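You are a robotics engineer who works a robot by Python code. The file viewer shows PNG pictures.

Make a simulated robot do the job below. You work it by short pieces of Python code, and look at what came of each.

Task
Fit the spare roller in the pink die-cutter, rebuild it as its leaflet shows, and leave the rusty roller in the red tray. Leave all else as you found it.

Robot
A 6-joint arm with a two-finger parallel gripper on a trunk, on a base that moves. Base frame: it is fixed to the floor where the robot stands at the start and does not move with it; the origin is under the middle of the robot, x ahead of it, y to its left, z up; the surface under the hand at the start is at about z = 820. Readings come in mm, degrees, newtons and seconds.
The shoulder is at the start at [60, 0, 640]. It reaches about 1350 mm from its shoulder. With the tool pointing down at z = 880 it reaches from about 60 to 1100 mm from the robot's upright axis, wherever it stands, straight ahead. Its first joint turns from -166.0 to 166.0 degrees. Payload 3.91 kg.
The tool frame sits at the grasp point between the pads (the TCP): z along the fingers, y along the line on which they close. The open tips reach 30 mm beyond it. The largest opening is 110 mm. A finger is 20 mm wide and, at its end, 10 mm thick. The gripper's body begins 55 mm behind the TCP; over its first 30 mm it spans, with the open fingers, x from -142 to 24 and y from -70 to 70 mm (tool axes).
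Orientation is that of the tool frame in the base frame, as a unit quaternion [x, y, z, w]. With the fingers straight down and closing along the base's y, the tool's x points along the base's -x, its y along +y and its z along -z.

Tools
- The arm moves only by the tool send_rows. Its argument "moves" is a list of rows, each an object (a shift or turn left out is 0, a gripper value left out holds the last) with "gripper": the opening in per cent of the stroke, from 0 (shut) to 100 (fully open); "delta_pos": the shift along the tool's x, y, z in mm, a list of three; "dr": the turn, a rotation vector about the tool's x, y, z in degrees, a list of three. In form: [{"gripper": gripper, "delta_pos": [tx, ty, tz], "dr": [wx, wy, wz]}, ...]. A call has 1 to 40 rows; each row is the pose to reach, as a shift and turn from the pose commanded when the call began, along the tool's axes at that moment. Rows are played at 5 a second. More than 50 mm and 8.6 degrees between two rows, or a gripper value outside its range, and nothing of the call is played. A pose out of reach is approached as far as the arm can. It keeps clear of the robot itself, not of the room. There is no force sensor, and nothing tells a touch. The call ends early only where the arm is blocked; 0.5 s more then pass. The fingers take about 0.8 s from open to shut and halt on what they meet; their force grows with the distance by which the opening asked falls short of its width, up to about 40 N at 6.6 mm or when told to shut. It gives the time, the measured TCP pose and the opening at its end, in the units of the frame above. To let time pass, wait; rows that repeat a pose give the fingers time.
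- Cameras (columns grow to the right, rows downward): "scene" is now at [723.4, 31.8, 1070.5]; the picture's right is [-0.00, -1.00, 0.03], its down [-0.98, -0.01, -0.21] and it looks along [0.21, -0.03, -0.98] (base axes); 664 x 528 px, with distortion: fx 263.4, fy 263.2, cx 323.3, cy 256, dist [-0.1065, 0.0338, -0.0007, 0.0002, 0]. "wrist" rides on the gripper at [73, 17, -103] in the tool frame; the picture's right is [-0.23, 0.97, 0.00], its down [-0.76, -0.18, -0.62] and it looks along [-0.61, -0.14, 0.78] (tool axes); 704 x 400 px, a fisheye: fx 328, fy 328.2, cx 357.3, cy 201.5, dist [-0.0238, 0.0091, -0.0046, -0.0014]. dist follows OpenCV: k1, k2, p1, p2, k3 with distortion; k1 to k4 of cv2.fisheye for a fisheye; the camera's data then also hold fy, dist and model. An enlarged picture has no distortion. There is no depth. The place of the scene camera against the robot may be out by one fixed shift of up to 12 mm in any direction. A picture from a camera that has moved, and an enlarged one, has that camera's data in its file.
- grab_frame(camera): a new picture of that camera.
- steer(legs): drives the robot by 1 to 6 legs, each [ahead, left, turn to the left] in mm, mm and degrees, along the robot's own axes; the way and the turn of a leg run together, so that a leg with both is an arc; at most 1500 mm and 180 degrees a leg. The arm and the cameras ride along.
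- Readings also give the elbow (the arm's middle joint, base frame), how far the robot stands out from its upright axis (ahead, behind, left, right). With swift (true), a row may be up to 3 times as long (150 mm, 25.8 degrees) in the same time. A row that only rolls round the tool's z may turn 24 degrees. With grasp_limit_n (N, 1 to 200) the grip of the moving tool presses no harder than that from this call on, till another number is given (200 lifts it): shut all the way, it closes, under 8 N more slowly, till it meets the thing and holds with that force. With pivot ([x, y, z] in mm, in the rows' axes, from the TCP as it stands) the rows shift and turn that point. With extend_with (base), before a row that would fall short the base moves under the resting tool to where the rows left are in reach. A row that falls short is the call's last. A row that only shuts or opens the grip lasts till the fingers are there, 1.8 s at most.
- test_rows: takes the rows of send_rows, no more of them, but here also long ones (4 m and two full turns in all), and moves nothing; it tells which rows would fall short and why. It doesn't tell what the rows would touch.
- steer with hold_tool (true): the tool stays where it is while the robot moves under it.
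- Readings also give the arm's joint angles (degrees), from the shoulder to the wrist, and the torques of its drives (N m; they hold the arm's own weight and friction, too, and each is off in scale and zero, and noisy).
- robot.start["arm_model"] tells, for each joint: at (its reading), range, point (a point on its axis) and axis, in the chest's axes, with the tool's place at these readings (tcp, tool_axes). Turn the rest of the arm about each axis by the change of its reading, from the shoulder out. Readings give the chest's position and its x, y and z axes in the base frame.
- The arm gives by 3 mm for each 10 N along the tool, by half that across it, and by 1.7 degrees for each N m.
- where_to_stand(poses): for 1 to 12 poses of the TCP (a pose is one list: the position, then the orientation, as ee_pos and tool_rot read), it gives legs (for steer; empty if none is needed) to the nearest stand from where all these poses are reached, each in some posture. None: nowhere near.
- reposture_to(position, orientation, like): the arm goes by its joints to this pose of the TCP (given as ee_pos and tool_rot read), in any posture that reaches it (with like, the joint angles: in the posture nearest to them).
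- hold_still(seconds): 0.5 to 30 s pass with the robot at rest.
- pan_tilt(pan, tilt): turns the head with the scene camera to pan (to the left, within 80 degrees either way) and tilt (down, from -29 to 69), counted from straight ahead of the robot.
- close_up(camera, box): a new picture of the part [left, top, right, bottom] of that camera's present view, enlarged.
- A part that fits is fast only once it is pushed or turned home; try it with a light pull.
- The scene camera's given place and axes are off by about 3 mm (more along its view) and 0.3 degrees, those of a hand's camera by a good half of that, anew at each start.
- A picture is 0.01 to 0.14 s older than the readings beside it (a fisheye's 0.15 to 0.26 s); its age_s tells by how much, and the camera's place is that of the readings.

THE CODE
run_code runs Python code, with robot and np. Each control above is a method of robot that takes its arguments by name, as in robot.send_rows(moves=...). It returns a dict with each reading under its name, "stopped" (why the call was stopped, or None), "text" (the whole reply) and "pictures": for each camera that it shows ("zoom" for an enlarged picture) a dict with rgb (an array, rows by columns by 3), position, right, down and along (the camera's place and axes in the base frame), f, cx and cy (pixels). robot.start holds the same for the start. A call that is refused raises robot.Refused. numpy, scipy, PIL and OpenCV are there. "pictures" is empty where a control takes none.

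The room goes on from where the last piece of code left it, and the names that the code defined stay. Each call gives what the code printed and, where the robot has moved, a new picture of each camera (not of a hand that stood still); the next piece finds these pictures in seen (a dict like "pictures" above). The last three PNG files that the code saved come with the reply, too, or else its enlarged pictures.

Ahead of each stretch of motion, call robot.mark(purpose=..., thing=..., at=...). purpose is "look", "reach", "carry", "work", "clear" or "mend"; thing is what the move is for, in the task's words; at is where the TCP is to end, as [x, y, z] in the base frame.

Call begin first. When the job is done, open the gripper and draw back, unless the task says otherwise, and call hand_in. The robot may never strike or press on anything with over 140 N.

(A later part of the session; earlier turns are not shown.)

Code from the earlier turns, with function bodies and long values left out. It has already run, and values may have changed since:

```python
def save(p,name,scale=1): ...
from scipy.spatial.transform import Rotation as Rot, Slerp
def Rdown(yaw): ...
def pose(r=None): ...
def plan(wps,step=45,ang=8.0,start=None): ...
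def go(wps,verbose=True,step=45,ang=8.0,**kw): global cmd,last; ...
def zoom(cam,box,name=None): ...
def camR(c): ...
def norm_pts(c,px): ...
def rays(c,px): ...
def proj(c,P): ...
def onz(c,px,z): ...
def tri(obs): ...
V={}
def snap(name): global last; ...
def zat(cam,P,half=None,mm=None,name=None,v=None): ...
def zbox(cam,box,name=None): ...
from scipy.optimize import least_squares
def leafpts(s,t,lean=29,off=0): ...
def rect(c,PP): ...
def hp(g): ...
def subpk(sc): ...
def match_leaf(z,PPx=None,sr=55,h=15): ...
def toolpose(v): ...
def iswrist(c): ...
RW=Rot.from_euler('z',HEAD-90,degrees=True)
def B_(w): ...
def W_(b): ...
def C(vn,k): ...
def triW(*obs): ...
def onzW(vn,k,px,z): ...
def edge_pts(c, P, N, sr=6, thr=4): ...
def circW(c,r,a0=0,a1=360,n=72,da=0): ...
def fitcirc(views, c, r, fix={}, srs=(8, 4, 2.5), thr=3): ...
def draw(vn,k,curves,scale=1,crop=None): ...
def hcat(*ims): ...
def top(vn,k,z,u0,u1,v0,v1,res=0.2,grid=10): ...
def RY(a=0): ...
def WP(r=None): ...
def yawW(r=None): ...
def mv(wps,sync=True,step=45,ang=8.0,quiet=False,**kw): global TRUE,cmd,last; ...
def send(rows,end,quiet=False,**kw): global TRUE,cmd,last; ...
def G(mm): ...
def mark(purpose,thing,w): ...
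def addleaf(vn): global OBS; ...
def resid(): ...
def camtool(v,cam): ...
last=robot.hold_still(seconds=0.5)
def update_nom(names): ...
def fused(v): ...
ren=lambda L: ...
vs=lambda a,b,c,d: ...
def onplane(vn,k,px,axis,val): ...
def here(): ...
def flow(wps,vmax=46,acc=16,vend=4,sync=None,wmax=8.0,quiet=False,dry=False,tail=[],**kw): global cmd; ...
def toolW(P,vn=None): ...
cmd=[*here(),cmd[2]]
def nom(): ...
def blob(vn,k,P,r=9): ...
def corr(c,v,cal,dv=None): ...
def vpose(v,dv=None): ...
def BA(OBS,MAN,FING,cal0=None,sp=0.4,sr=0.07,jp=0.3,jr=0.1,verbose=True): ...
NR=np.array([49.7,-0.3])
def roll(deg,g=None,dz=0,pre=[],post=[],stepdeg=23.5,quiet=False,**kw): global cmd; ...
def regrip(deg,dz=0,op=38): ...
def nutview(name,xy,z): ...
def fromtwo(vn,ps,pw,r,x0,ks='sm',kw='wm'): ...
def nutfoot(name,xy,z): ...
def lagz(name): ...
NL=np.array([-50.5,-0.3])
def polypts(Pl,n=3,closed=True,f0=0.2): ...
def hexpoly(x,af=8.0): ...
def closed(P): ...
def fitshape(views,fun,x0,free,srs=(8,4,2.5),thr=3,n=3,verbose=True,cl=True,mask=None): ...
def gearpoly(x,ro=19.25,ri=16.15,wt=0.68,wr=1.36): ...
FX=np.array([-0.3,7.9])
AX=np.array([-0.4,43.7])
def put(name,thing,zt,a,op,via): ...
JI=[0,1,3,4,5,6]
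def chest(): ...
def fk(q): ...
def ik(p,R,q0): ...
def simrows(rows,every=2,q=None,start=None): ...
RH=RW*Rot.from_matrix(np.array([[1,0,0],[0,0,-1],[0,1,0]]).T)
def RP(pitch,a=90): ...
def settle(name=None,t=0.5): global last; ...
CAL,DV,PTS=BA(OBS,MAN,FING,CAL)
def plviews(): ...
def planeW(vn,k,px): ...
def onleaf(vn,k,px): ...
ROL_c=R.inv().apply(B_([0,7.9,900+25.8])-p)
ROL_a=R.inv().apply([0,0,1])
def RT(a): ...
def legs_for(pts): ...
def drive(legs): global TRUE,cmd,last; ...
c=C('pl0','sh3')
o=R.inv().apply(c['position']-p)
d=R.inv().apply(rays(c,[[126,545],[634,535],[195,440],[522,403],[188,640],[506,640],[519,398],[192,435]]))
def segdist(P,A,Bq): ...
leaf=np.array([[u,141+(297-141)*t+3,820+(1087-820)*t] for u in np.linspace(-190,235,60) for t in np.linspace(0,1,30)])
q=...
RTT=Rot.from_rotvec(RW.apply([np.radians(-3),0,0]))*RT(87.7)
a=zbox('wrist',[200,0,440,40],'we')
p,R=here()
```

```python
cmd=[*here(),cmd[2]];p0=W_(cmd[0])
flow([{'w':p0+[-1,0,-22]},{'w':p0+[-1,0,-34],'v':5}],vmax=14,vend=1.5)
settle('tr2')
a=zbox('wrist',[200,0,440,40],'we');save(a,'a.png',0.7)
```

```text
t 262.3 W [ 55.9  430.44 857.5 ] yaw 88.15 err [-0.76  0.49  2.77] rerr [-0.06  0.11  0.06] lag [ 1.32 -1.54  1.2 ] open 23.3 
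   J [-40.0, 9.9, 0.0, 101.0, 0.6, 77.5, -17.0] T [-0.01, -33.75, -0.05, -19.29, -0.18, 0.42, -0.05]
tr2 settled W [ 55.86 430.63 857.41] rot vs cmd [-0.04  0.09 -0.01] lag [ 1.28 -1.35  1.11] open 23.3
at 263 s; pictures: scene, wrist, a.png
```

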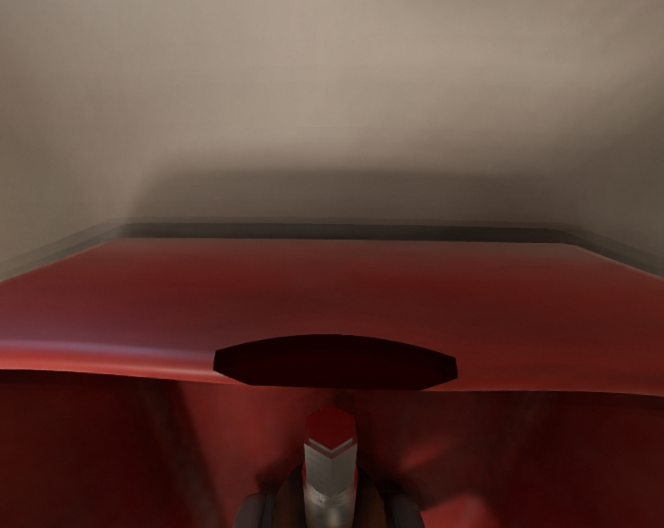

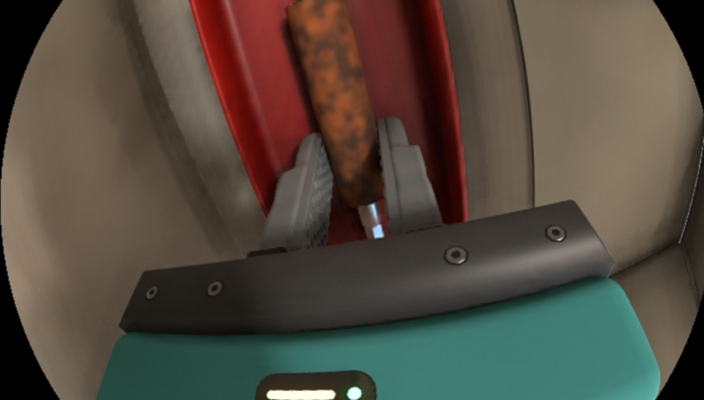

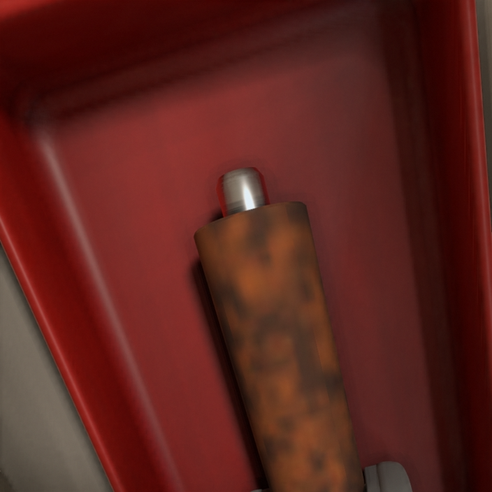

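```python
mark('clear','rusty roller',[260,343,1195])
p0=W_(cmd[0])
mv([{'w':p0+[0,0,2],'g':G(31)},{'n':3}],sync=False,quiet=True)
flow([{'w':p0+[0,1,45],'v':20},{'w':[62,432,980]},{'w':[90,430,1090]}],vmax=40,vend=10)
settle('tr3')
```

```text
t 266.0 W [  89.98  429.9  1090.9 ] yaw 88.15 err [-0.02 -0.1   0.9 ] rerr [-0.02 -0.04  0.06] lag [ 1.89 -1.63 -0.65] open 31.2 
   J [-39.1, 5.2, 0.0, 82.4, 0.5, 101.0, -17.7] T [0.17, -31.02, -0.09, -20.5, -0.02, 0.05, -0.12]
tr3 settled W [  89.59  430.16 1091.33] rot vs cmd [-0.08 -0.   -0.02] lag [ 1.5  -1.36 -0.22] open 31.2
at 266 s; pictures: scene, wrist
```

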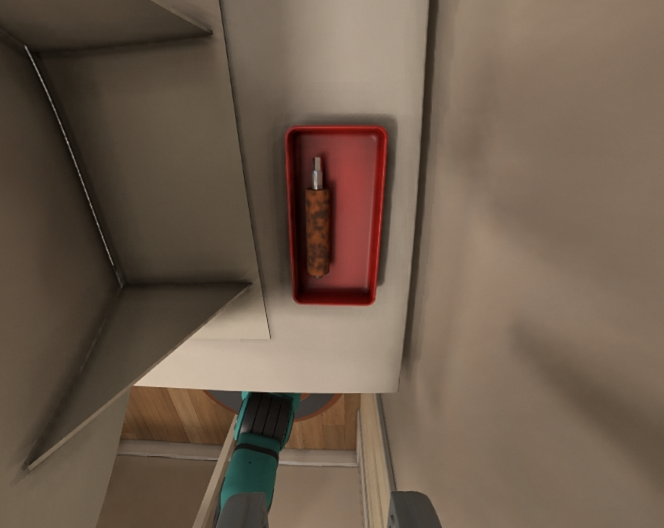

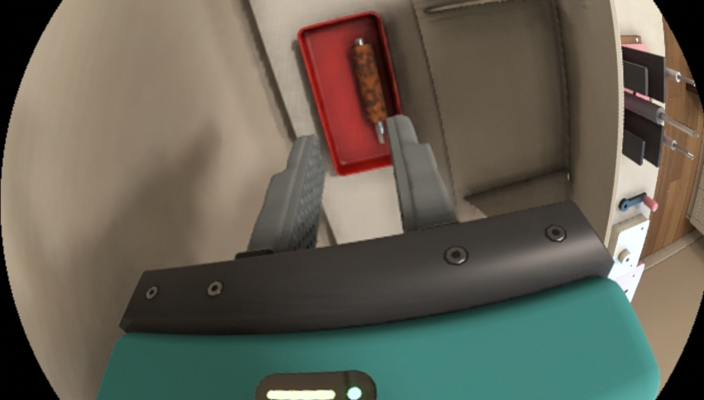

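```python
SP=np.array([239.4,6.5])
mark('reach','spare roller',[*SP,977])
flow([{'w':[150,415,1175],'a':88},{'w':[235,280,1190],'a':65},{'w':[241,90,1165],'a':15},{'w':[*SP,1110],'a':0,'g':G(24)}],sync=nom())
L=legs_for([(705,-320),(357.6,-593.6)]);print(L)
last=robot.steer(legs=L,hold_tool=True);print(last['stopped']);print(last['text'])
cmd=[*pose(),cmd[2]]
settle('sp0')
```

```text
t 271.1 W [ 239.36    5.58 1110.2 ] yaw -0.07 err [-0.04 -0.92  0.2 ] rerr [-0.08 -0.14 -0.07] lag [ 0.36 -1.82 -0.1 ] open 24.2 
   J [-85.8, -10.5, 0.0, 96.5, -0.1, 94.0, 116.9] T [0.29, -14.44, -0.22, -20.67, -0.07, 0.09, -0.15]
[[-422.1, 248.3, 0], [-55.7, 438.7, 0]]
None
clock: 290.4
ee_pos: [575.8, -203.2, 1108.2]
tool_rot: [0.265, 0.964, 0.0, -0.001]
opening: 24.2
joint angles: [22.2, -3.7, 0.0, 90.0, 0.0, 93.6, 9.0]
joint torques: [0.24, -22.24, -0.15, -20.55, -0.11, -0.26, -0.14]
elbow: [69.1, -1.4, 1233.6]
robot x, y, heading: [-0.1, 3.1, 0.3]
stands out: [693.0, 305.0, 305.0, 305.0]
chest position: [61.8, 1.1, 638.0]
chest axes: [[1.0, 0.0057, -0.0027], [-0.0057, 1.0, 0.0006], [0.0027, -0.0006, 1.0]]
head pan, tilt: [-0.1, 14.0]
sp0 settled W [ 238.2     4.79 1108.79] rot vs cmd [ 0.09  0.07 -0.12] lag [-0.8  -2.61 -1.51] open 24.2
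at 291 s; pictures: scene, wrist
```

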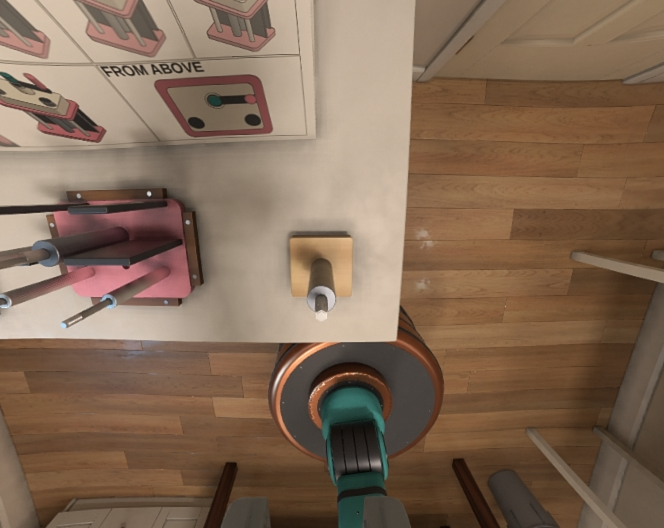

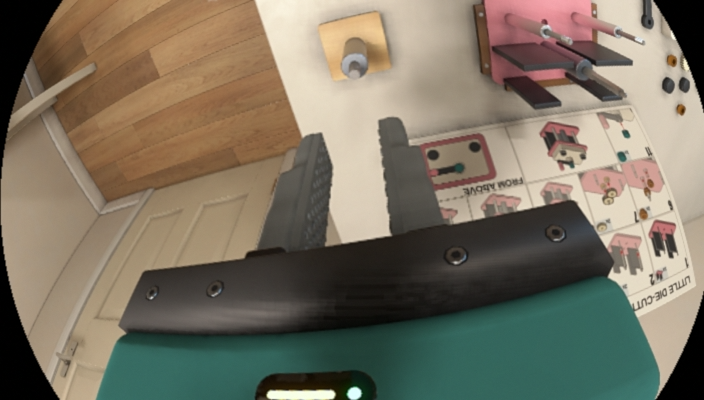

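```python
def register(vn,boxes_s=[],boxes_w=[],extra=[],sp=0.6,sr=0.08):
    v=V[vn];obs=[]
    for cam,bs in(('scene',boxes_s),('wrist',boxes_w)):
        for b in bs:
            z=zbox(cam,b);m=[(PTS[i],px) for i,px in match_leaf(z) if i in PTS]
            if m: obs.append((z,np.array([a for a,b in m]),np.array([b for a,b in m]),0.5))
    for k,P,px in extra: obs.append((v['z'][k],np.array([P]),np.array([px]),1.0))
    def f(d): return np.concatenate([((proj(corr(z,v,CAL,d),P)-px)/s).ravel() for z,P,px,s in obs]+[d/np.array([sp]*3+[sr]*3)])
    s=least_squares(f,np.zeros(6),loss='soft_l1',jac=lambda d:np.array([(f(d+e*1e-3)-f(d))/1e-3 for e in np.eye(6)]).T)
    DV[vn]=s.x;print('reg',vn,[len(o[1]) for o in obs],'dW',RW.inv().apply(s.x[:3]),RW.inv().apply(s.x[3:]),'rms',np.sqrt(np.mean(s.fun**2)).round(2))
register('sp0',[[0,20,170,155],[120,20,300,160]],[[415,115,545,235],[520,100,650,220]],sp=3,sr=0.5)
zat('scene',B_([*SP,950]),half=55,name='sm');zat('wrist',B_([*SP,950]),half=28,name='wm')
hx=fitshape([('sp0','sm'),('sp0','wm')],lambda x:hexpoly(x,6.6),[*SP,958,0],[0,1,2,3],srs=(10,5,3),thr=1.5,n=5)
bt=fitcirc([('sp0','sm',0,360),('sp0','wm',0,360)],[*SP,930],12,srs=(14,6,3))
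cur=[closed(hexpoly(hx,6.6)),circW(bt[:3],bt[3])]
save(hcat(draw('sp0','sm',cur),draw('sp0','wm',cur)),'a.png')
```

```text
reg sp0 [55, 37, 49, 76] dW [ 0.22 -0.69  0.16] [ 0.14 -0.02 -0.04] rms 0.64
shape [239.69   6.04 958.32  -0.27] med px 0.43 n 48
circle [239.7    6.28 929.42  11.62] med res px 0.59 n 127
at 291 s; pictures: a.png
```

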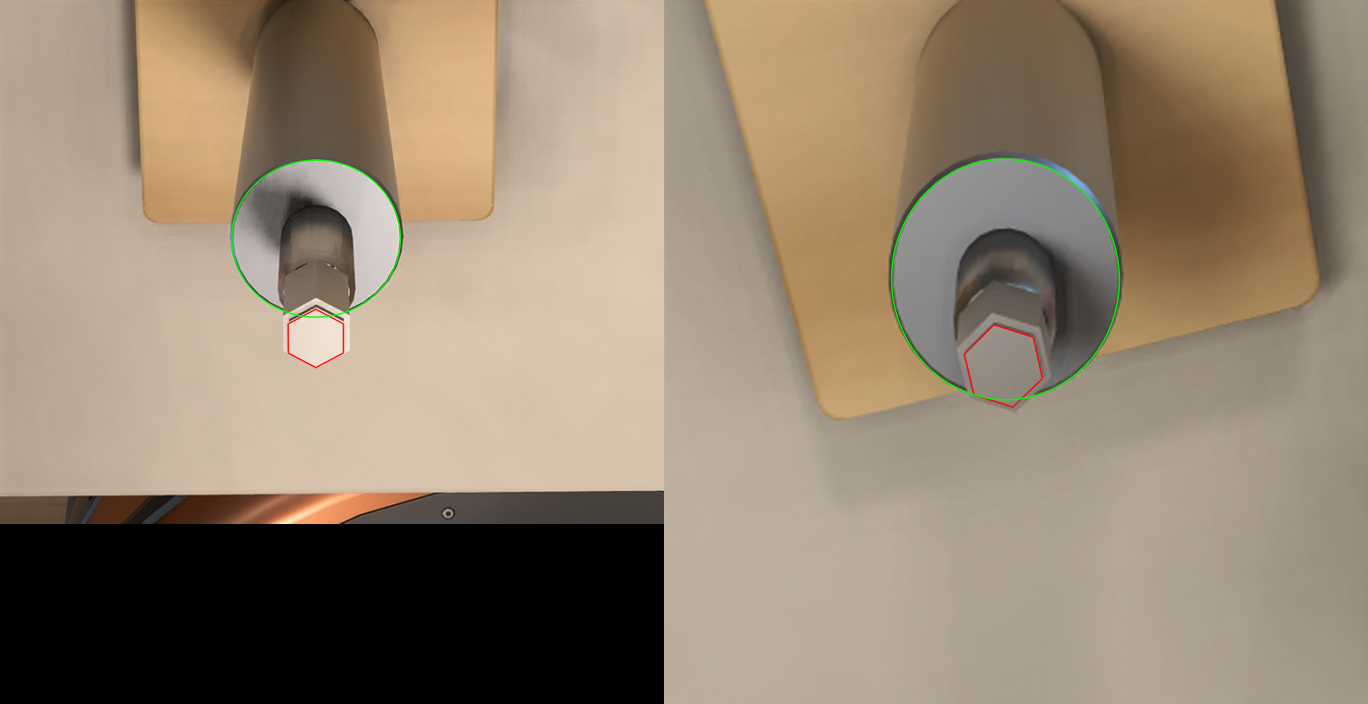

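```python
SP=np.array([239.7,6.2])
p,R=here();TRUE=[p-RW.apply([0.4,-0.9,-0.3]),R]
flow([{'w':[*SP,1020],'a':0},{'w':[*SP,977],'v':20}],sync=here(),vend=2)
settle('sp1')
zbox('scene',[236,401,396,528],'sm');zat('wrist',B_([*SP,950]),half=42,name='wm')
hx=fitshape([('sp1','wm')],lambda x:hexpoly(x,6.6),[*SP,958.3,0],[0,1,3],srs=(14,6,3),thr=1,n=5);print(toolW(hx[:3],'sp1'))
save(hcat(V['sp1']['z']['sm']['rgb'],draw('sp1','wm',[closed(hexpoly(hx,6.6))])),'a.png',0.8)
```

```text
t 293.5 W [239.04   6.9  976.6 ] yaw -0.07 err [-0.66  0.7  -0.4 ] rerr [-0.11 -0.03 -0.07] lag [-0.26 -0.2  -0.7 ] open 24.2 
   J [22.2, -4.0, 0.0, 104.1, 0.0, 79.7, 8.9] T [-0.73, -21.96, -0.34, -20.75, -0.04, -0.22, -0.07]
sp1 settled W [239.04   5.91 976.99] rot vs cmd [-0.03  0.04 -0.08] lag [-0.26 -1.19 -0.31] open 24.2
shape [239.03   6.42 958.3    0.24] med px 0.34 n 15
[-0.52  0.   18.69]
at 294 s; pictures: scene, wrist, a.png
```

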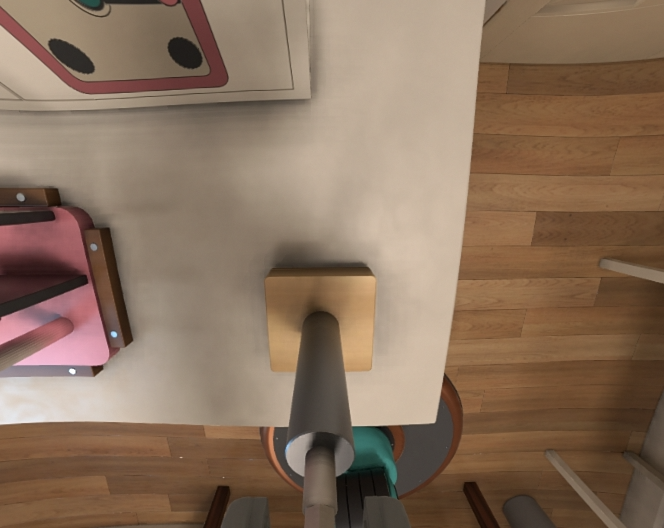

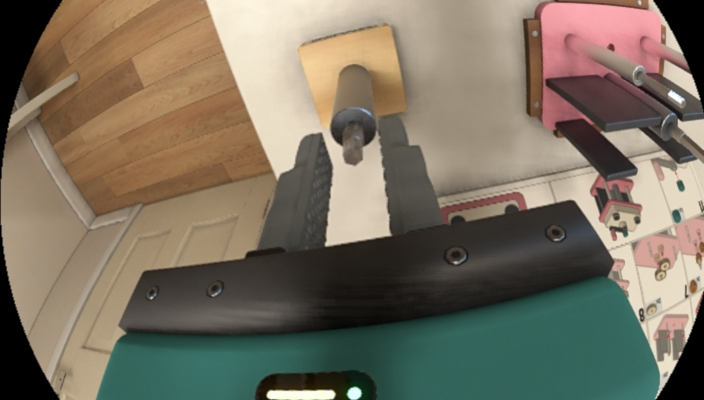

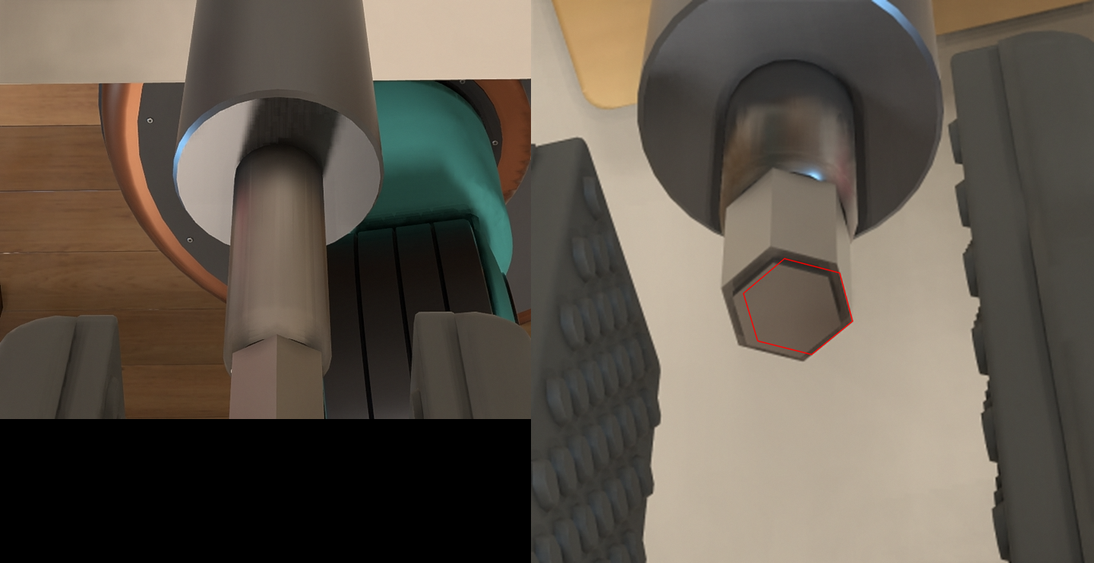

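```python
mark('carry','spare roller',[*FX,968])
mv([{'w':W_(cmd[0])+[0.4,0,0.3],'g':0},{'n':4}],sync=False)
flow([{'w':W_(cmd[0])+[0,0,12],'v':6},{'w':W_(cmd[0])+[0,0,30]}],vmax=14)
settle('sp2')
def roller_in_hand(vn):
    p=W_(here()[0]);zat('scene',B_(p+[0,0,-95]),half=100,name='sm');zat('wrist',B_(p+[0,0,-95]),half=55,name='wm')
    zat('scene',B_(p+[0,0,-133]),half=52,name='sb');zat('wrist',B_(p+[0,0,-133]),half=28,name='wb')
    a=fitcirc([(vn,'sb',20,160),(vn,'wb',190,330)],p+[0,0.5,-135.2],12,fix={3:12},srs=(20,8,3),thr=1.5)
    b=fitcirc([(vn,'sm',20,160),(vn,'wm',190,330)],p+[0,0.5,-48],12,fix={3:12},srs=(10,6,3),thr=1.5)
    print('bottom in tool',toolW(a[:3],vn),'top in tool',toolW(b[:3],vn))
    cur=[circW(a[:3],12),circW(b[:3],12)]
    save(hcat(draw(vn,'sm',cur),draw(vn,'sb',cur),draw(vn,'wb',cur)),'a.png',0.8);return a,b
roller_in_hand('sp2');
```

```text
t 295.4 W [239.08   7.04 976.5 ] yaw 0.04 err [-1.02  0.84 -0.8 ] rerr [-0.25  0.05  0.04] lag [-0.62 -0.06 -1.1 ] open 7.6 
   J [22.2, -3.9, 0.0, 104.1, 0.1, 79.8, 8.9] T [-0.36, -21.3, -0.07, -20.66, -0.05, -0.21, -0.09]
t 296.7 W [ 238.45    5.15 1006.4 ] yaw 0.04 err [-1.65 -1.05 -0.9 ] rerr [-0.25  0.05  0.04] lag [-1.25 -1.95 -1.2 ] open 7.6 
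   J [22.3, -4.2, 0.0, 101.2, 0.1, 82.9, 8.9] T [-0.18, -23.57, -0.18, -22.91, -0.03, -0.12, -0.11]
sp2 settled W [ 239.09    5.39 1006.92] rot vs cmd [-0.11  0.08 -0.07] lag [-0.61 -1.71 -0.68] open 7.6
circle [239.55   5.99 870.51  12.  ] med res px 0.26 n 143
circle [239.03   5.79 959.39  12.  ] med res px 0.19 n 104
bottom in tool [ -0.87  -0.65 136.42] top in tool [-0.49 -0.01 47.53]
at 297 s; pictures: scene, wrist, a.png
```

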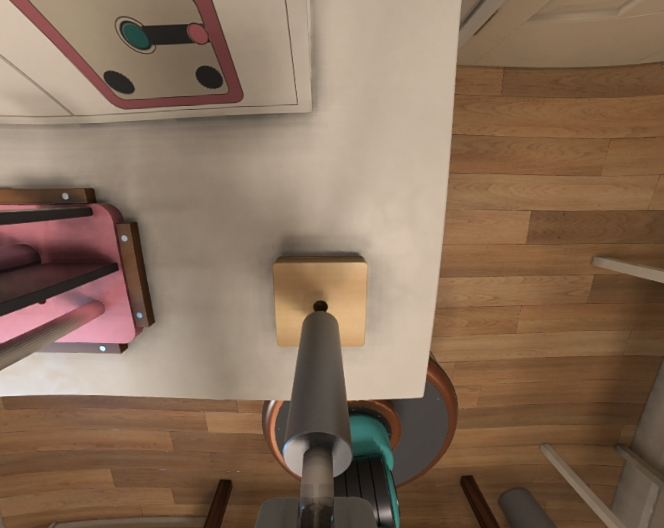

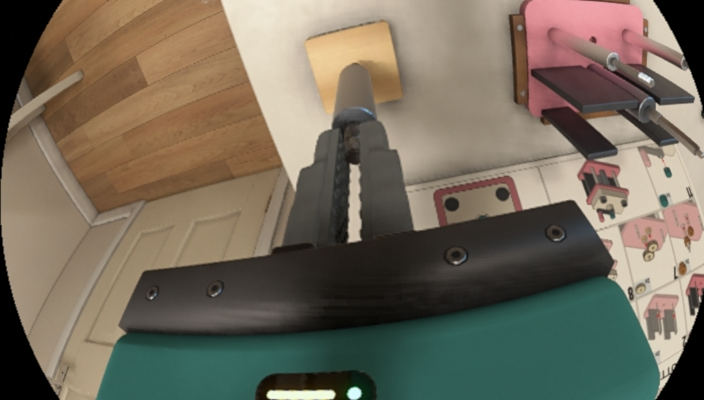

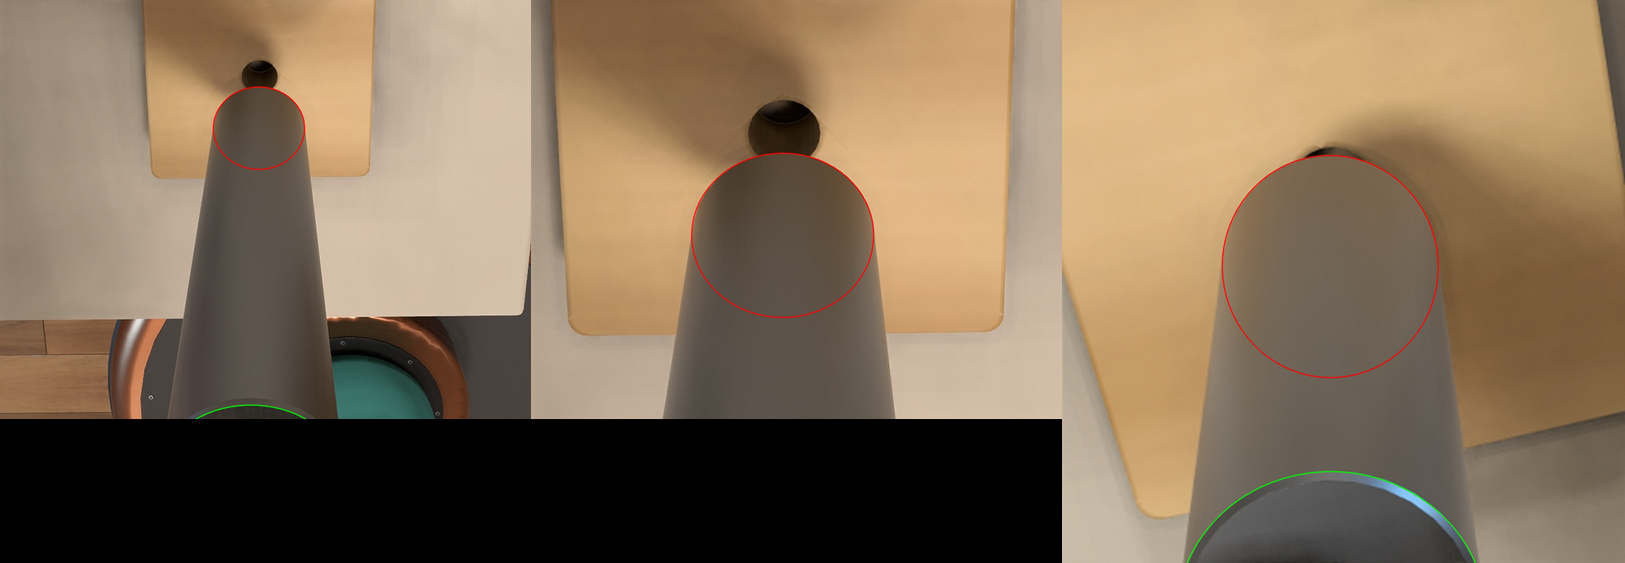

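```python
flow([{'w':[215,-12,1016]},{'w':[110,-52,1018]},{'w':[25,-48,1018]},{'w':[0,-15,1017]},{'w':[-0.6,7.3,1015]}],vmax=36,acc=10,vend=2)
settle('sp3')
register('sp3',[[90,20,290,150],[270,20,470,150]],[[440,130,560,240]])
p=W_(here()[0]);zat('wrist',B_([*FX,855]),half=34,name='wb');zat('scene',B_([*FX,900]),half=80,name='sm')
a=fitcirc([('sp3','wb',190,330)],W_(here()[0]+here()[1].apply([-.87,-.65,136.4])),12,fix={2:p[2]-136.4,3:12},srs=(14,6,3),thr=1.5);print('bottom in tool',toolW(a[:3],'sp3'))
h=fitcirc([('sp3','wb',190,330)],[*FX,832],5.2,fix={2:832,3:5.2},srs=(14,6,3),thr=1.5)
save(hcat(draw('sp3','wb',[circW(a[:3],12),circW(h[:3],h[3])]),V['sp3']['z']['sm']['rgb']),'a.png',0.8);print(p)
```

```text
t 300.3 W [  -2.23    6.47 1014.9 ] yaw -0.07 err [-1.63 -0.83 -0.1 ] rerr [-0.25  0.05 -0.07] lag [-1.23 -1.73 -0.4 ] open 7.6 
   J [0.3, 3.8, 0.0, 91.6, 0.0, 84.5, 30.9] T [0.22, -32.23, -0.27, -23.15, -0.15, -0.22, -0.15]
sp3 settled W [  -2.86    6.21 1015.19] rot vs cmd [-0.11  0.05 -0.1 ] lag [-1.86 -1.99 -0.11] open 7.6
reg sp3 [20, 18, 14] dW [-0.2  -0.08 -0.26] [ 0.11 -0.08 -0.02] rms 0.82
circle [ -2.61   6.99 878.53  12.  ] med res px 0.25 n 67
bottom in tool [ -0.87  -0.4  136.4 ]
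circle [ -0.37   7.76 832.     5.2 ] med res px 0.24 n 72
[  -3.07    6.13 1014.93]
at 301 s; pictures: scene, wrist, a.png
```

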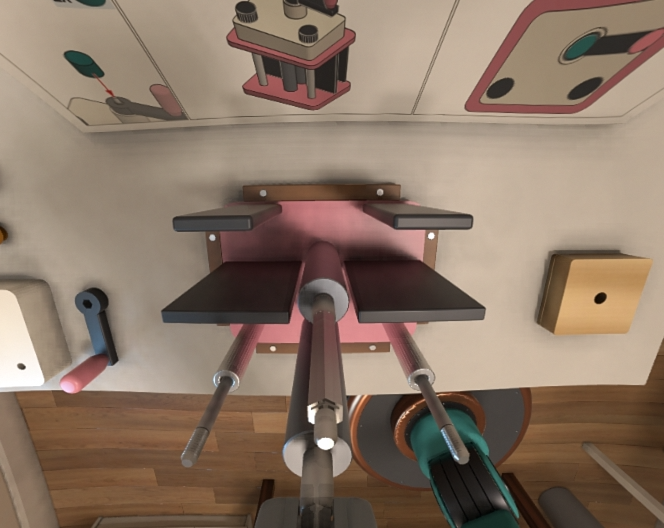

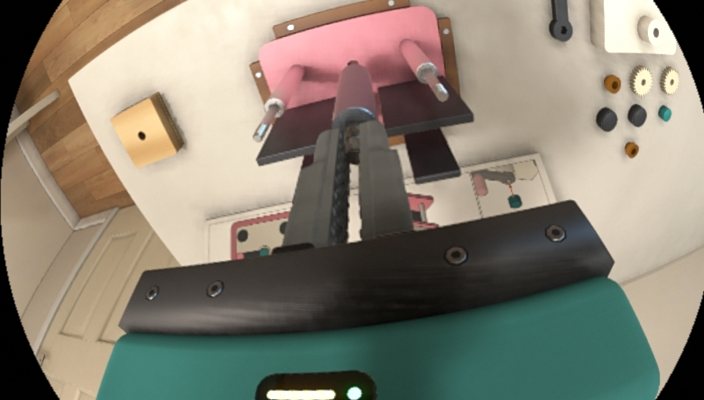

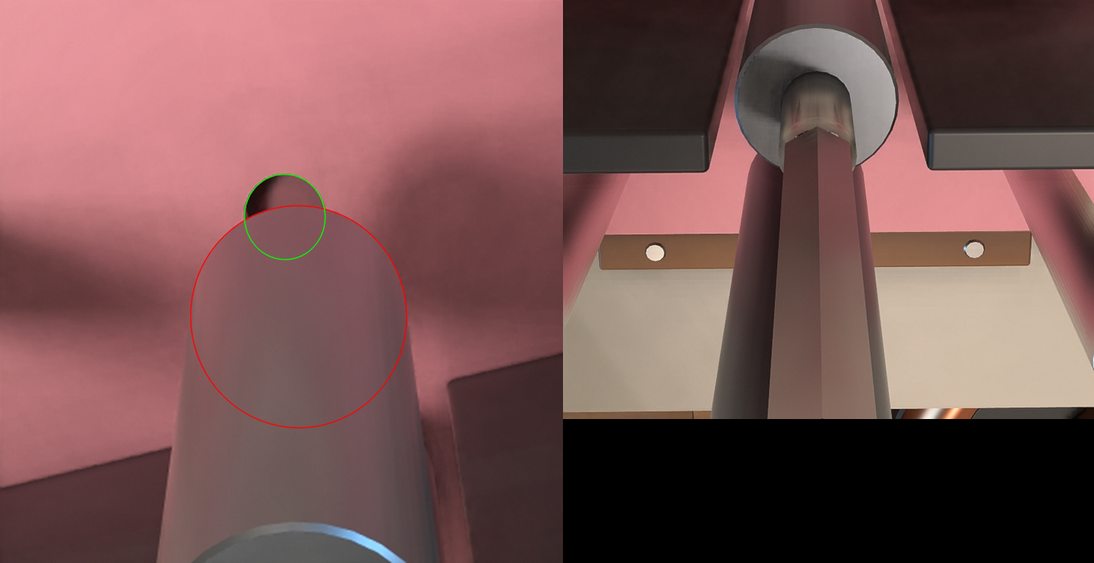

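```python
SOCK=np.array([-0.37,7.76])
def autoreg(vn):
    v=V[vn];bs=[];bw=[]
    for P in([-60,160,852],[70,160,852]):
        x,y=proj(C(vn,'scene'),B_(P))[0]
        if 0<x<664 and -30<y<528: x0=np.clip(x-100,0,464);y0=np.clip(y-80,0,370);bs.append([x0,y0,x0+200,y0+158])
    for P in([-150,165,860],[170,165,860]):
        x,y=proj(C(vn,'wrist'),B_(P))[0]
        if 30<x<674 and 0<y<260: x0=np.clip(x-55,0,594);y0=np.clip(y-55,0,290);bw.append([x0,y0,x0+110,y0+110])
    register(vn,bs,bw)
flow([{'w':p+[2.0,0.7,-15]},{'w':[p[0]+2.0,p[1]+0.7,980.5]}],sync=here(),vmax=14,vend=1.5)
settle('sp4');autoreg('sp4');p=W_(here()[0])
zat('wrist',B_([*FX,843]),half=34,name='wb')
a=fitcirc([('sp4','wb',190,330)],W_(here()[0]+here()[1].apply([-.87,-.4,136.4])),12,fix={2:p[2]-136.4,3:12},srs=(14,6,3),thr=1.5);print('offset to socket',SOCK-a[:2],p)
save(draw('sp4','wb',[circW(a[:3],12)]),'a.png',0.6)
```

```text
t 302.0 W [  0.12   6.24 980.8 ] yaw 0.04 err [ 1.19 -0.59  0.3 ] rerr [-0.25  0.08  0.16] lag [-0.86 -2.66 -0.07] open 7.6 
   J [0.5, 3.9, 0.0, 95.1, 0.0, 80.9, 30.7] T [0.01, -32.85, 0.02, -22.66, -0.1, -0.25, -0.1]
sp4 settled W [ -0.07   6.47 980.86] rot vs cmd [-0.12  0.07  0.02] lag [-1.05 -2.44 -0.01] open 7.6
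reg sp4 [12, 7] dW [-0.25 -0.31 -0.16] [ 0.03 -0.05 -0.06] rms 1.26
circle [  0.06   6.81 844.3   12.  ] med res px 0.25 n 66
offset to socket [-0.43  0.95] [ -0.32   6.15 980.7 ]
at 302 s; pictures: scene, wrist, a.png
```

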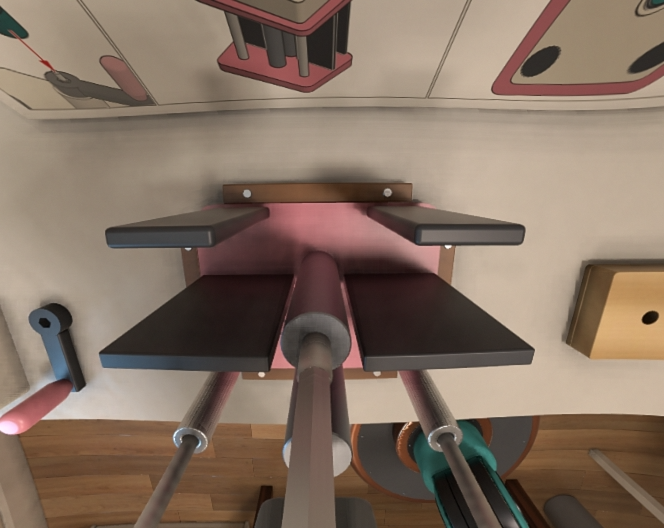

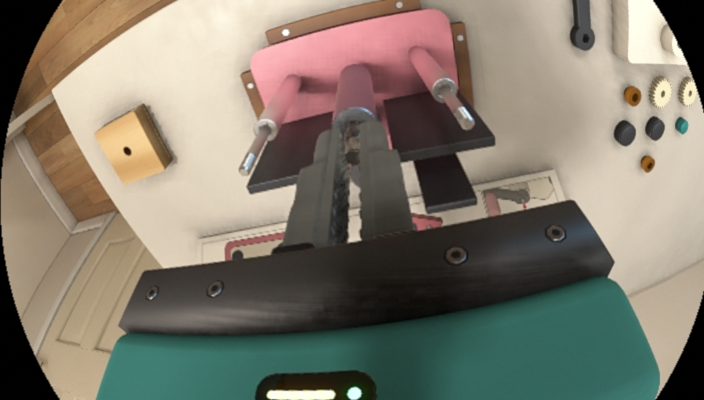

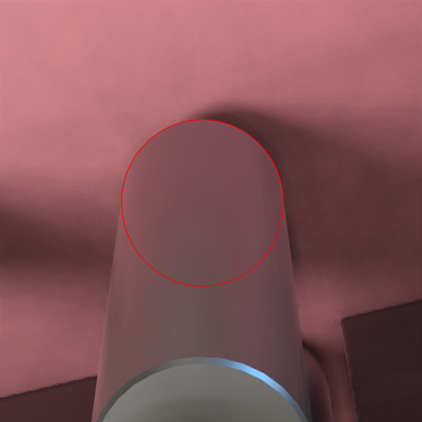

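```python
mark('work','spare roller',[*SOCK,968.5])
cmd=[*here(),cmd[2]]
mv([{'w':p+[-0.4,1.1,-1]},{'w':p+[-0.4,1.1,-5],'step':1.5},{'w':[p[0]-0.4,p[1]+1.0,967.5],'step':2.2},{'n':1}],sync=False)
settle('sp5');print(last['joint torques'])
p=W_(here()[0]);zat('wrist',B_([*FX,833]),half=34,name='wb');zat('scene',B_([*FX,915]),half=70,name='sm')
a=fitcirc([('sp5','wb',190,330)],[*SOCK,832.5],12,fix={2:p[2]-136.4,3:12},srs=(14,6,3),thr=1.5)
save(hcat(draw('sp5','wb',[circW(a[:3],12)]),V['sp5']['z']['sm']['rgb']),'a.png',0.7)
```

```text
t 304.3 W [ -1.07   7.86 968.5 ] yaw -0.07 err [-0.35  0.7   1.  ] rerr [ 0.01 -0.14  0.1 ] lag [-1.65 -2.07  0.83] open 7.6 
   J [0.4, 4.1, 0.0, 96.1, -0.1, 79.7, 30.8] T [-0.18, -31.1, -0.3, -21.2, 0.14, -0.28, -0.14]
sp5 settled W [ -1.36   7.76 968.31] rot vs cmd [-0.   -0.07  0.08] lag [-1.94 -2.16  0.63] open 7.6
[-0.57, -29.78, -0.31, -21.21, 0.09, -0.2, -0.15]
circle [ -0.45   8.33 831.91  12.  ] med res px 0.33 n 65
at 305 s; pictures: scene, wrist, a.png
```

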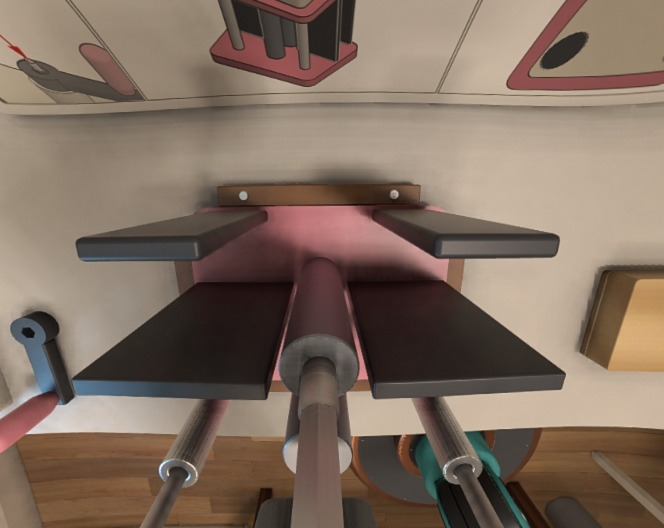

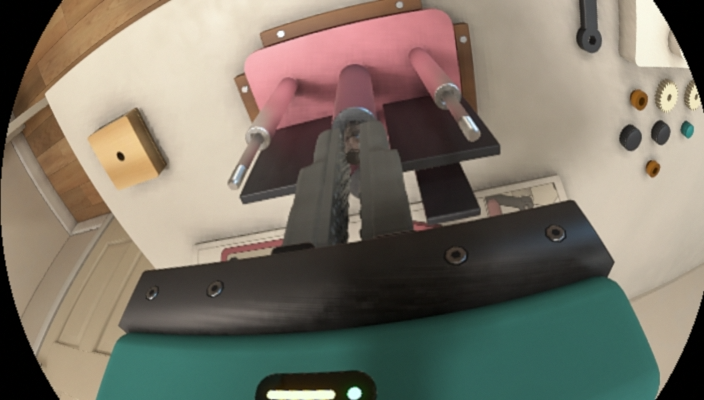

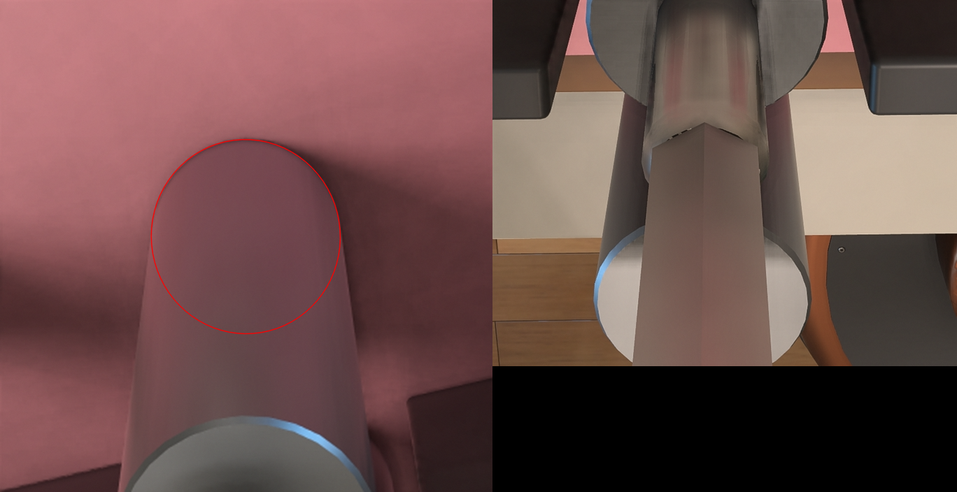

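```python
mark('clear','spare roller',[-1,8,1025])
mv([{'g':G(24)}],sync=False,quiet=True)
p0=W_(cmd[0]);flow([{'w':p0+[0,0,20],'v':14},{'w':[-1,8,1030]}],vmax=26)
settle('sp6');autoreg('sp6')
zat('scene',B_([-.4,30,965]),half=90,name='sm');zat('wrist',B_([*FX,945]),half=28,name='wm');zat('wrist',B_([*AX,985]),half=30,name='wp')
for nm,xy in(('R',NR),('L',NL)): zat('wrist',B_([*xy,963]),half=22,name='w'+nm);zat('scene',B_([*xy,963]),half=36,name='s'+nm)
tipR=fitcirc([('sp6','sR',0,360),('sp6','wR',0,360)],[*NR,965.3],1.9,srs=(14,6,3))
tipL=fitcirc([('sp6','sL',0,360),('sp6','wL',0,360)],[*NL,965.3],1.9,srs=(14,6,3))
pin=fitcirc([('sp6','sm',0,360),('sp6','wp',0,360)],[*AX,992],1.6,srs=(14,6,3))
bt=fitcirc([('sp6','wm',0,360)],[*FX,920.6],11.6,fix={2:920.6},srs=(14,6,3))
hx=fitshape([('sp6','wm')],lambda x:hexpoly(x,6.6),[*bt[:2],949.5,0],[0,1,3],srs=(8,5,3),thr=1,n=5)
cur=[circW(x[:3],x[3]) for x in(tipR,tipL,pin,bt)]+[closed(hexpoly(hx,6.6))]
save(np.vstack([hcat(*[draw('sp6',k,cur)[:524,:664] for k in ks]) for ks in(('sm','sR','sL'),('wm','wp','wR'))]),'a.png',0.7)
```

```text
t 307.4 W [  -0.88    8.9  1029.  ] yaw -0.07 err [ 0.12  0.9  -1.  ] rerr [-0.13 -0.06  0.1 ] lag [-1.18 -1.77 -1.17] open 23.6 
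   J [0.5, 4.0, 0.0, 89.9, -0.1, 86.0, 30.6] T [0.26, -30.3, -0.14, -21.08, -0.01, -0.12, -0.11]
sp6 settled W [  -0.7     8.96 1029.18] rot vs cmd [-0.07 -0.08  0.07] lag [-1.   -1.71 -1.  ] open 23.6
reg sp6 [35, 13, 13, 9] dW [-0.2  -0.64  0.14] [ 0.13 -0.08 -0.03] rms 0.99
circle [ 49.81  -0.18 964.97   1.98] med res px 0.27 n 126
circle [-50.16  -0.13 965.07   1.97] med res px 0.24 n 106
circle [ -0.63  43.44 991.83   1.69] med res px 0.45 n 140
circle [ -0.62   7.84 920.6   11.49] med res px 0.23 n 63
shape [ -0.65   7.85 949.5    0.09] med px 0.21 n 30
at 308 s; pictures: scene, wrist, a.png
```

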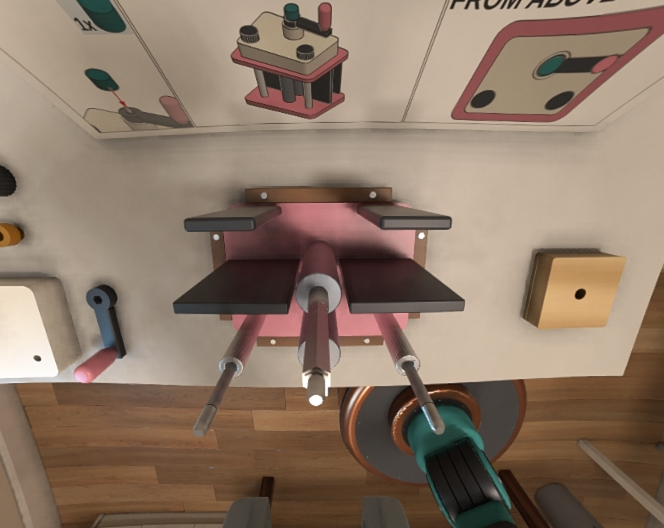

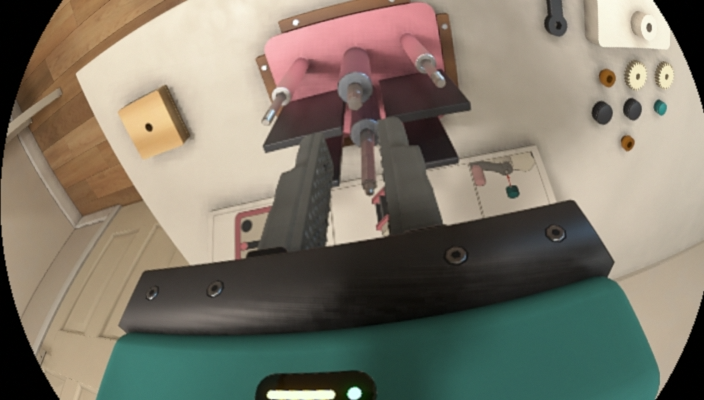

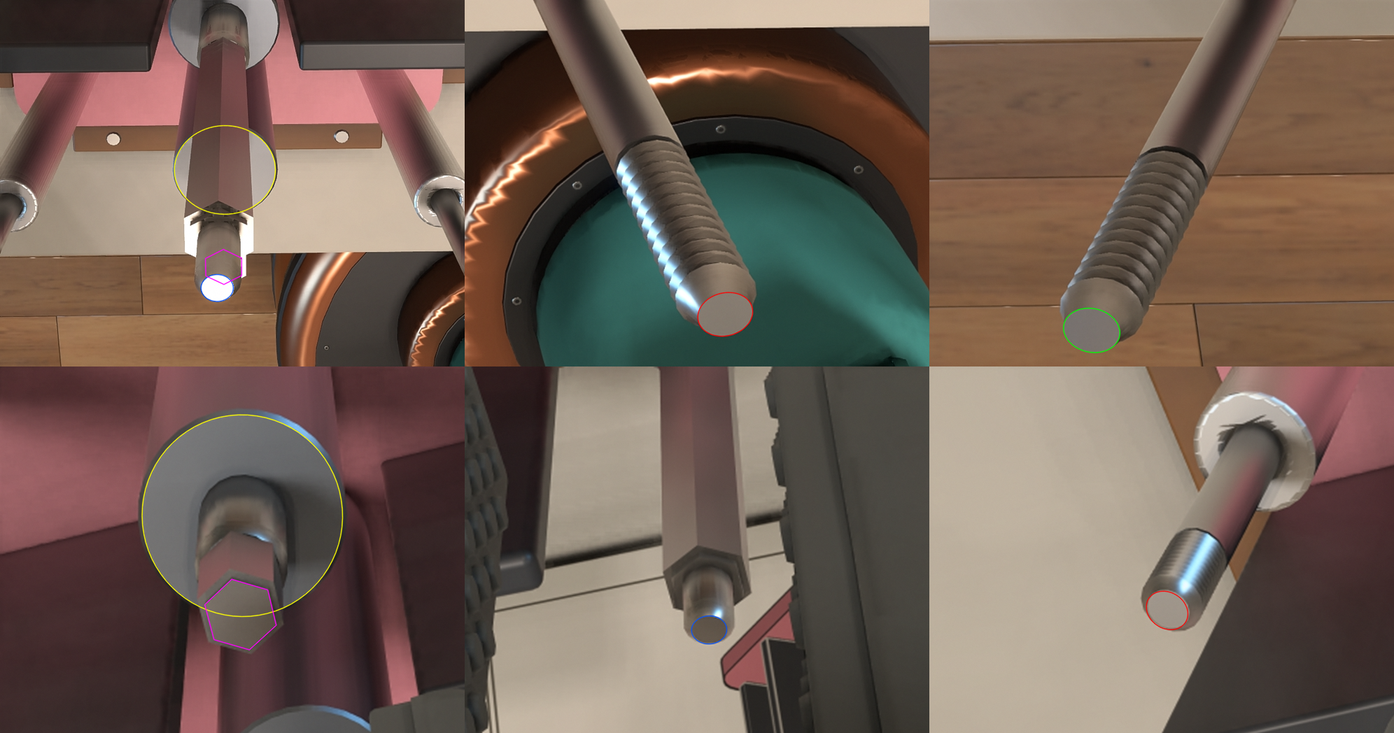

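```python
BIAS=np.array([-1.0,-1.8,-0.3])
def nom(): return TRUE[0]+RW.apply(BIAS),TRUE[1]
WPS=[{'w':[-25,-15,1040],'R':RP(3,6)},{'w':[-190,-130,1000],'R':RP(42,55)},{'w':[-410,-205,885],'R':RP(82,85),'g':G(26)},{'w':[-488,-205,832],'R':RH},{'w':[-490.5,-180,824.3]},{'w':[-490.5,-168,824.3]}]
rows=flow(WPS,sync=nom(),dry=True);simrows(rows,4)
mark('reach','top plate',[-490.5,-143,824.3])
flow(WPS,sync=nom(),vend=2)
settle('pm0');plviews()
print('front face',onplane('pm0','sM',[[300,300],[400,300]],1,-135.8))
v=V['pm0']['z'];save(hcat(v['sL']['rgb'],v['sM']['rgb'],v['sR']['rgb']),'a.png',0.75)
```

```text
0 [ -10.    0. 1035.] [-1.  4. 90. -1. 85. 29.] e0.0 elbow [ 279. -471. 1228.] wrist [ -10.   -4. 1240.]
4 [ -91.  -68. 1032.] [-15.  -0.  96. -17.  75.  24.] e0.0 elbow [ 292. -511. 1233.] wrist [-105. -133. 1226.]
8 [-171. -119. 1006.] [-28.  -1. 103. -38.  63.  22.] e0.0 elbow [ 293. -524. 1233.] wrist [-176. -247. 1166.]
12 [-297. -178.  951.] [-43.   9. 105. -69.  69.  34.] e0.0 elbow [ 194. -504. 1219.] wrist [-306. -360. 1044.]
16 [-447. -203.  863.] [-49.  26.  98. -92.  79.  37.] e0.0 elbow [  23. -489. 1150.] wrist [-447. -408.  880.]
20 [-490. -166.  825.] [-47.  33.  93. -97.  81.  37.] e0.0 elbow [ -31. -467. 1111.] wrist [-490. -371.  825.]
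t 313.3 W [-492.06 -169.72  823.  ] yaw 90.18 err [-1.56 -1.72 -1.3 ] rerr [-0.19 -0.17  0.18] lag [-2.56 -3.52 -1.6 ] open 24.6 
   J [-47.3, 32.7, 0.0, 93.4, -96.9, 80.4, 36.9] T [0.38, -56.67, -0.2, -18.27, -1.18, 0.75, 0.05]
pm0 settled W [-491.37 -169.55  824.13] rot vs cmd [-0.22 -0.08  0.22] lag [-1.87 -3.35 -0.47] open 24.6
front face [[-527.86 -135.8   821.79]
 [-527.84 -135.8   830.34]]
at 314 s; pictures: scene, wrist, a.png
```

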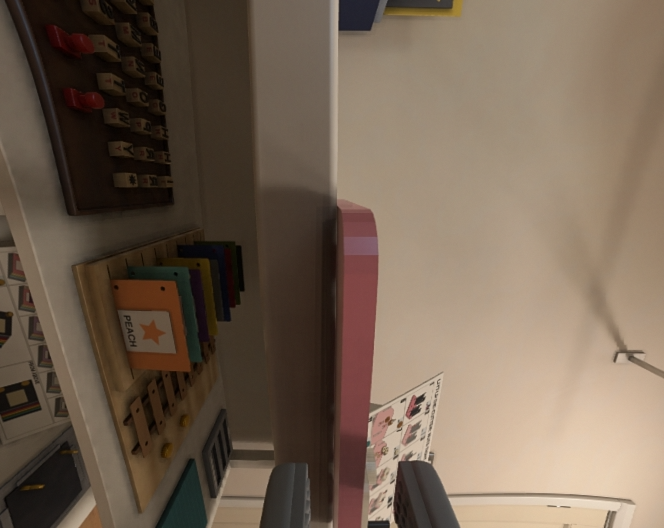

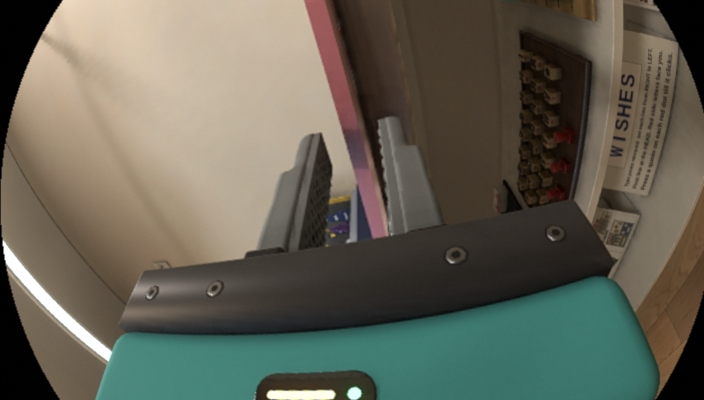

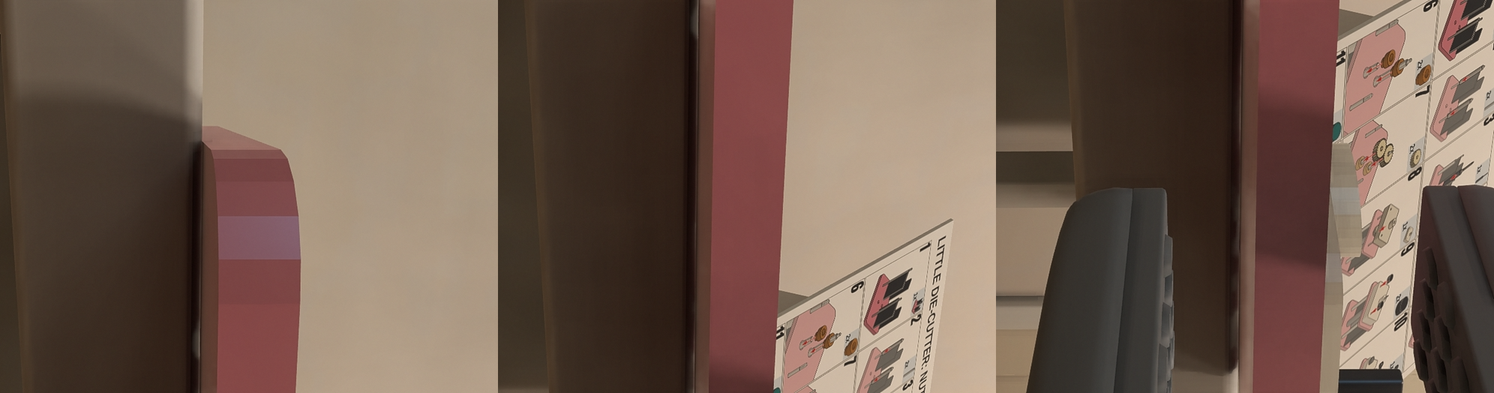

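```python
print('front face',onplane('pm0','sM',[[714/.75-664,200/.75],[784/.75-664,200/.75]],1,-135.8))
flow([{'w':[-490.7,-155,824.2],'R':RH},{'w':[-490.7,-143.3,824.2],'v':8}],sync=here(),vmax=14,vend=1.5,tail=[{'g':0}])
mark('carry','top plate',[-0.8,-42,925.4])
flow([{'w':W_(cmd[0])+[0,0,10],'v':7},{'w':W_(cmd[0])+[0,0,25]}],vmax=14)
settle('pm1');plviews();zbox('wrist',[250,0,400,40],'wR2')
save(np.vstack([hcat(V[n]['z']['sL']['rgb'],V[n]['z']['sM']['rgb'],V[n]['z']['wR2']['rgb'][:524]) for n in('pl3','pm1')]),'a.png',0.75)
```

```text
front face [[-531.14 -135.8   820.71]
 [-531.12 -135.8   828.59]]
t 315.3 W [-489.37 -142.97  824.1 ] yaw 89.82 err [ 1.33  0.33 -0.1 ] rerr [ 0.03 -0.11 -0.18] lag [-0.64 -3.02 -0.67] open 7.4 
   J [-45.5, 33.1, 0.0, 92.6, -97.9, 79.5, 36.7] T [-0.98, -56.73, -0.27, -19.12, -1.18, 0.9, -0.01]
t 316.6 W [-489.52 -142.71  849.4 ] yaw 89.79 err [1.18 0.59 0.2 ] rerr [ 0.08  0.14 -0.21] lag [-0.83 -2.67 -0.37] open 7.4 
   J [-45.5, 31.9, 0.0, 91.7, -97.4, 79.1, 34.7] T [0.36, -57.46, -0.14, -20.14, -1.5, 1.09, 0.02]
pm1 settled W [-490.17 -143.56  849.23] rot vs cmd [ 0.03  0.13 -0.21] lag [-1.48 -3.52 -0.54] open 7.4
at 317 s; pictures: scene, wrist, a.png
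```

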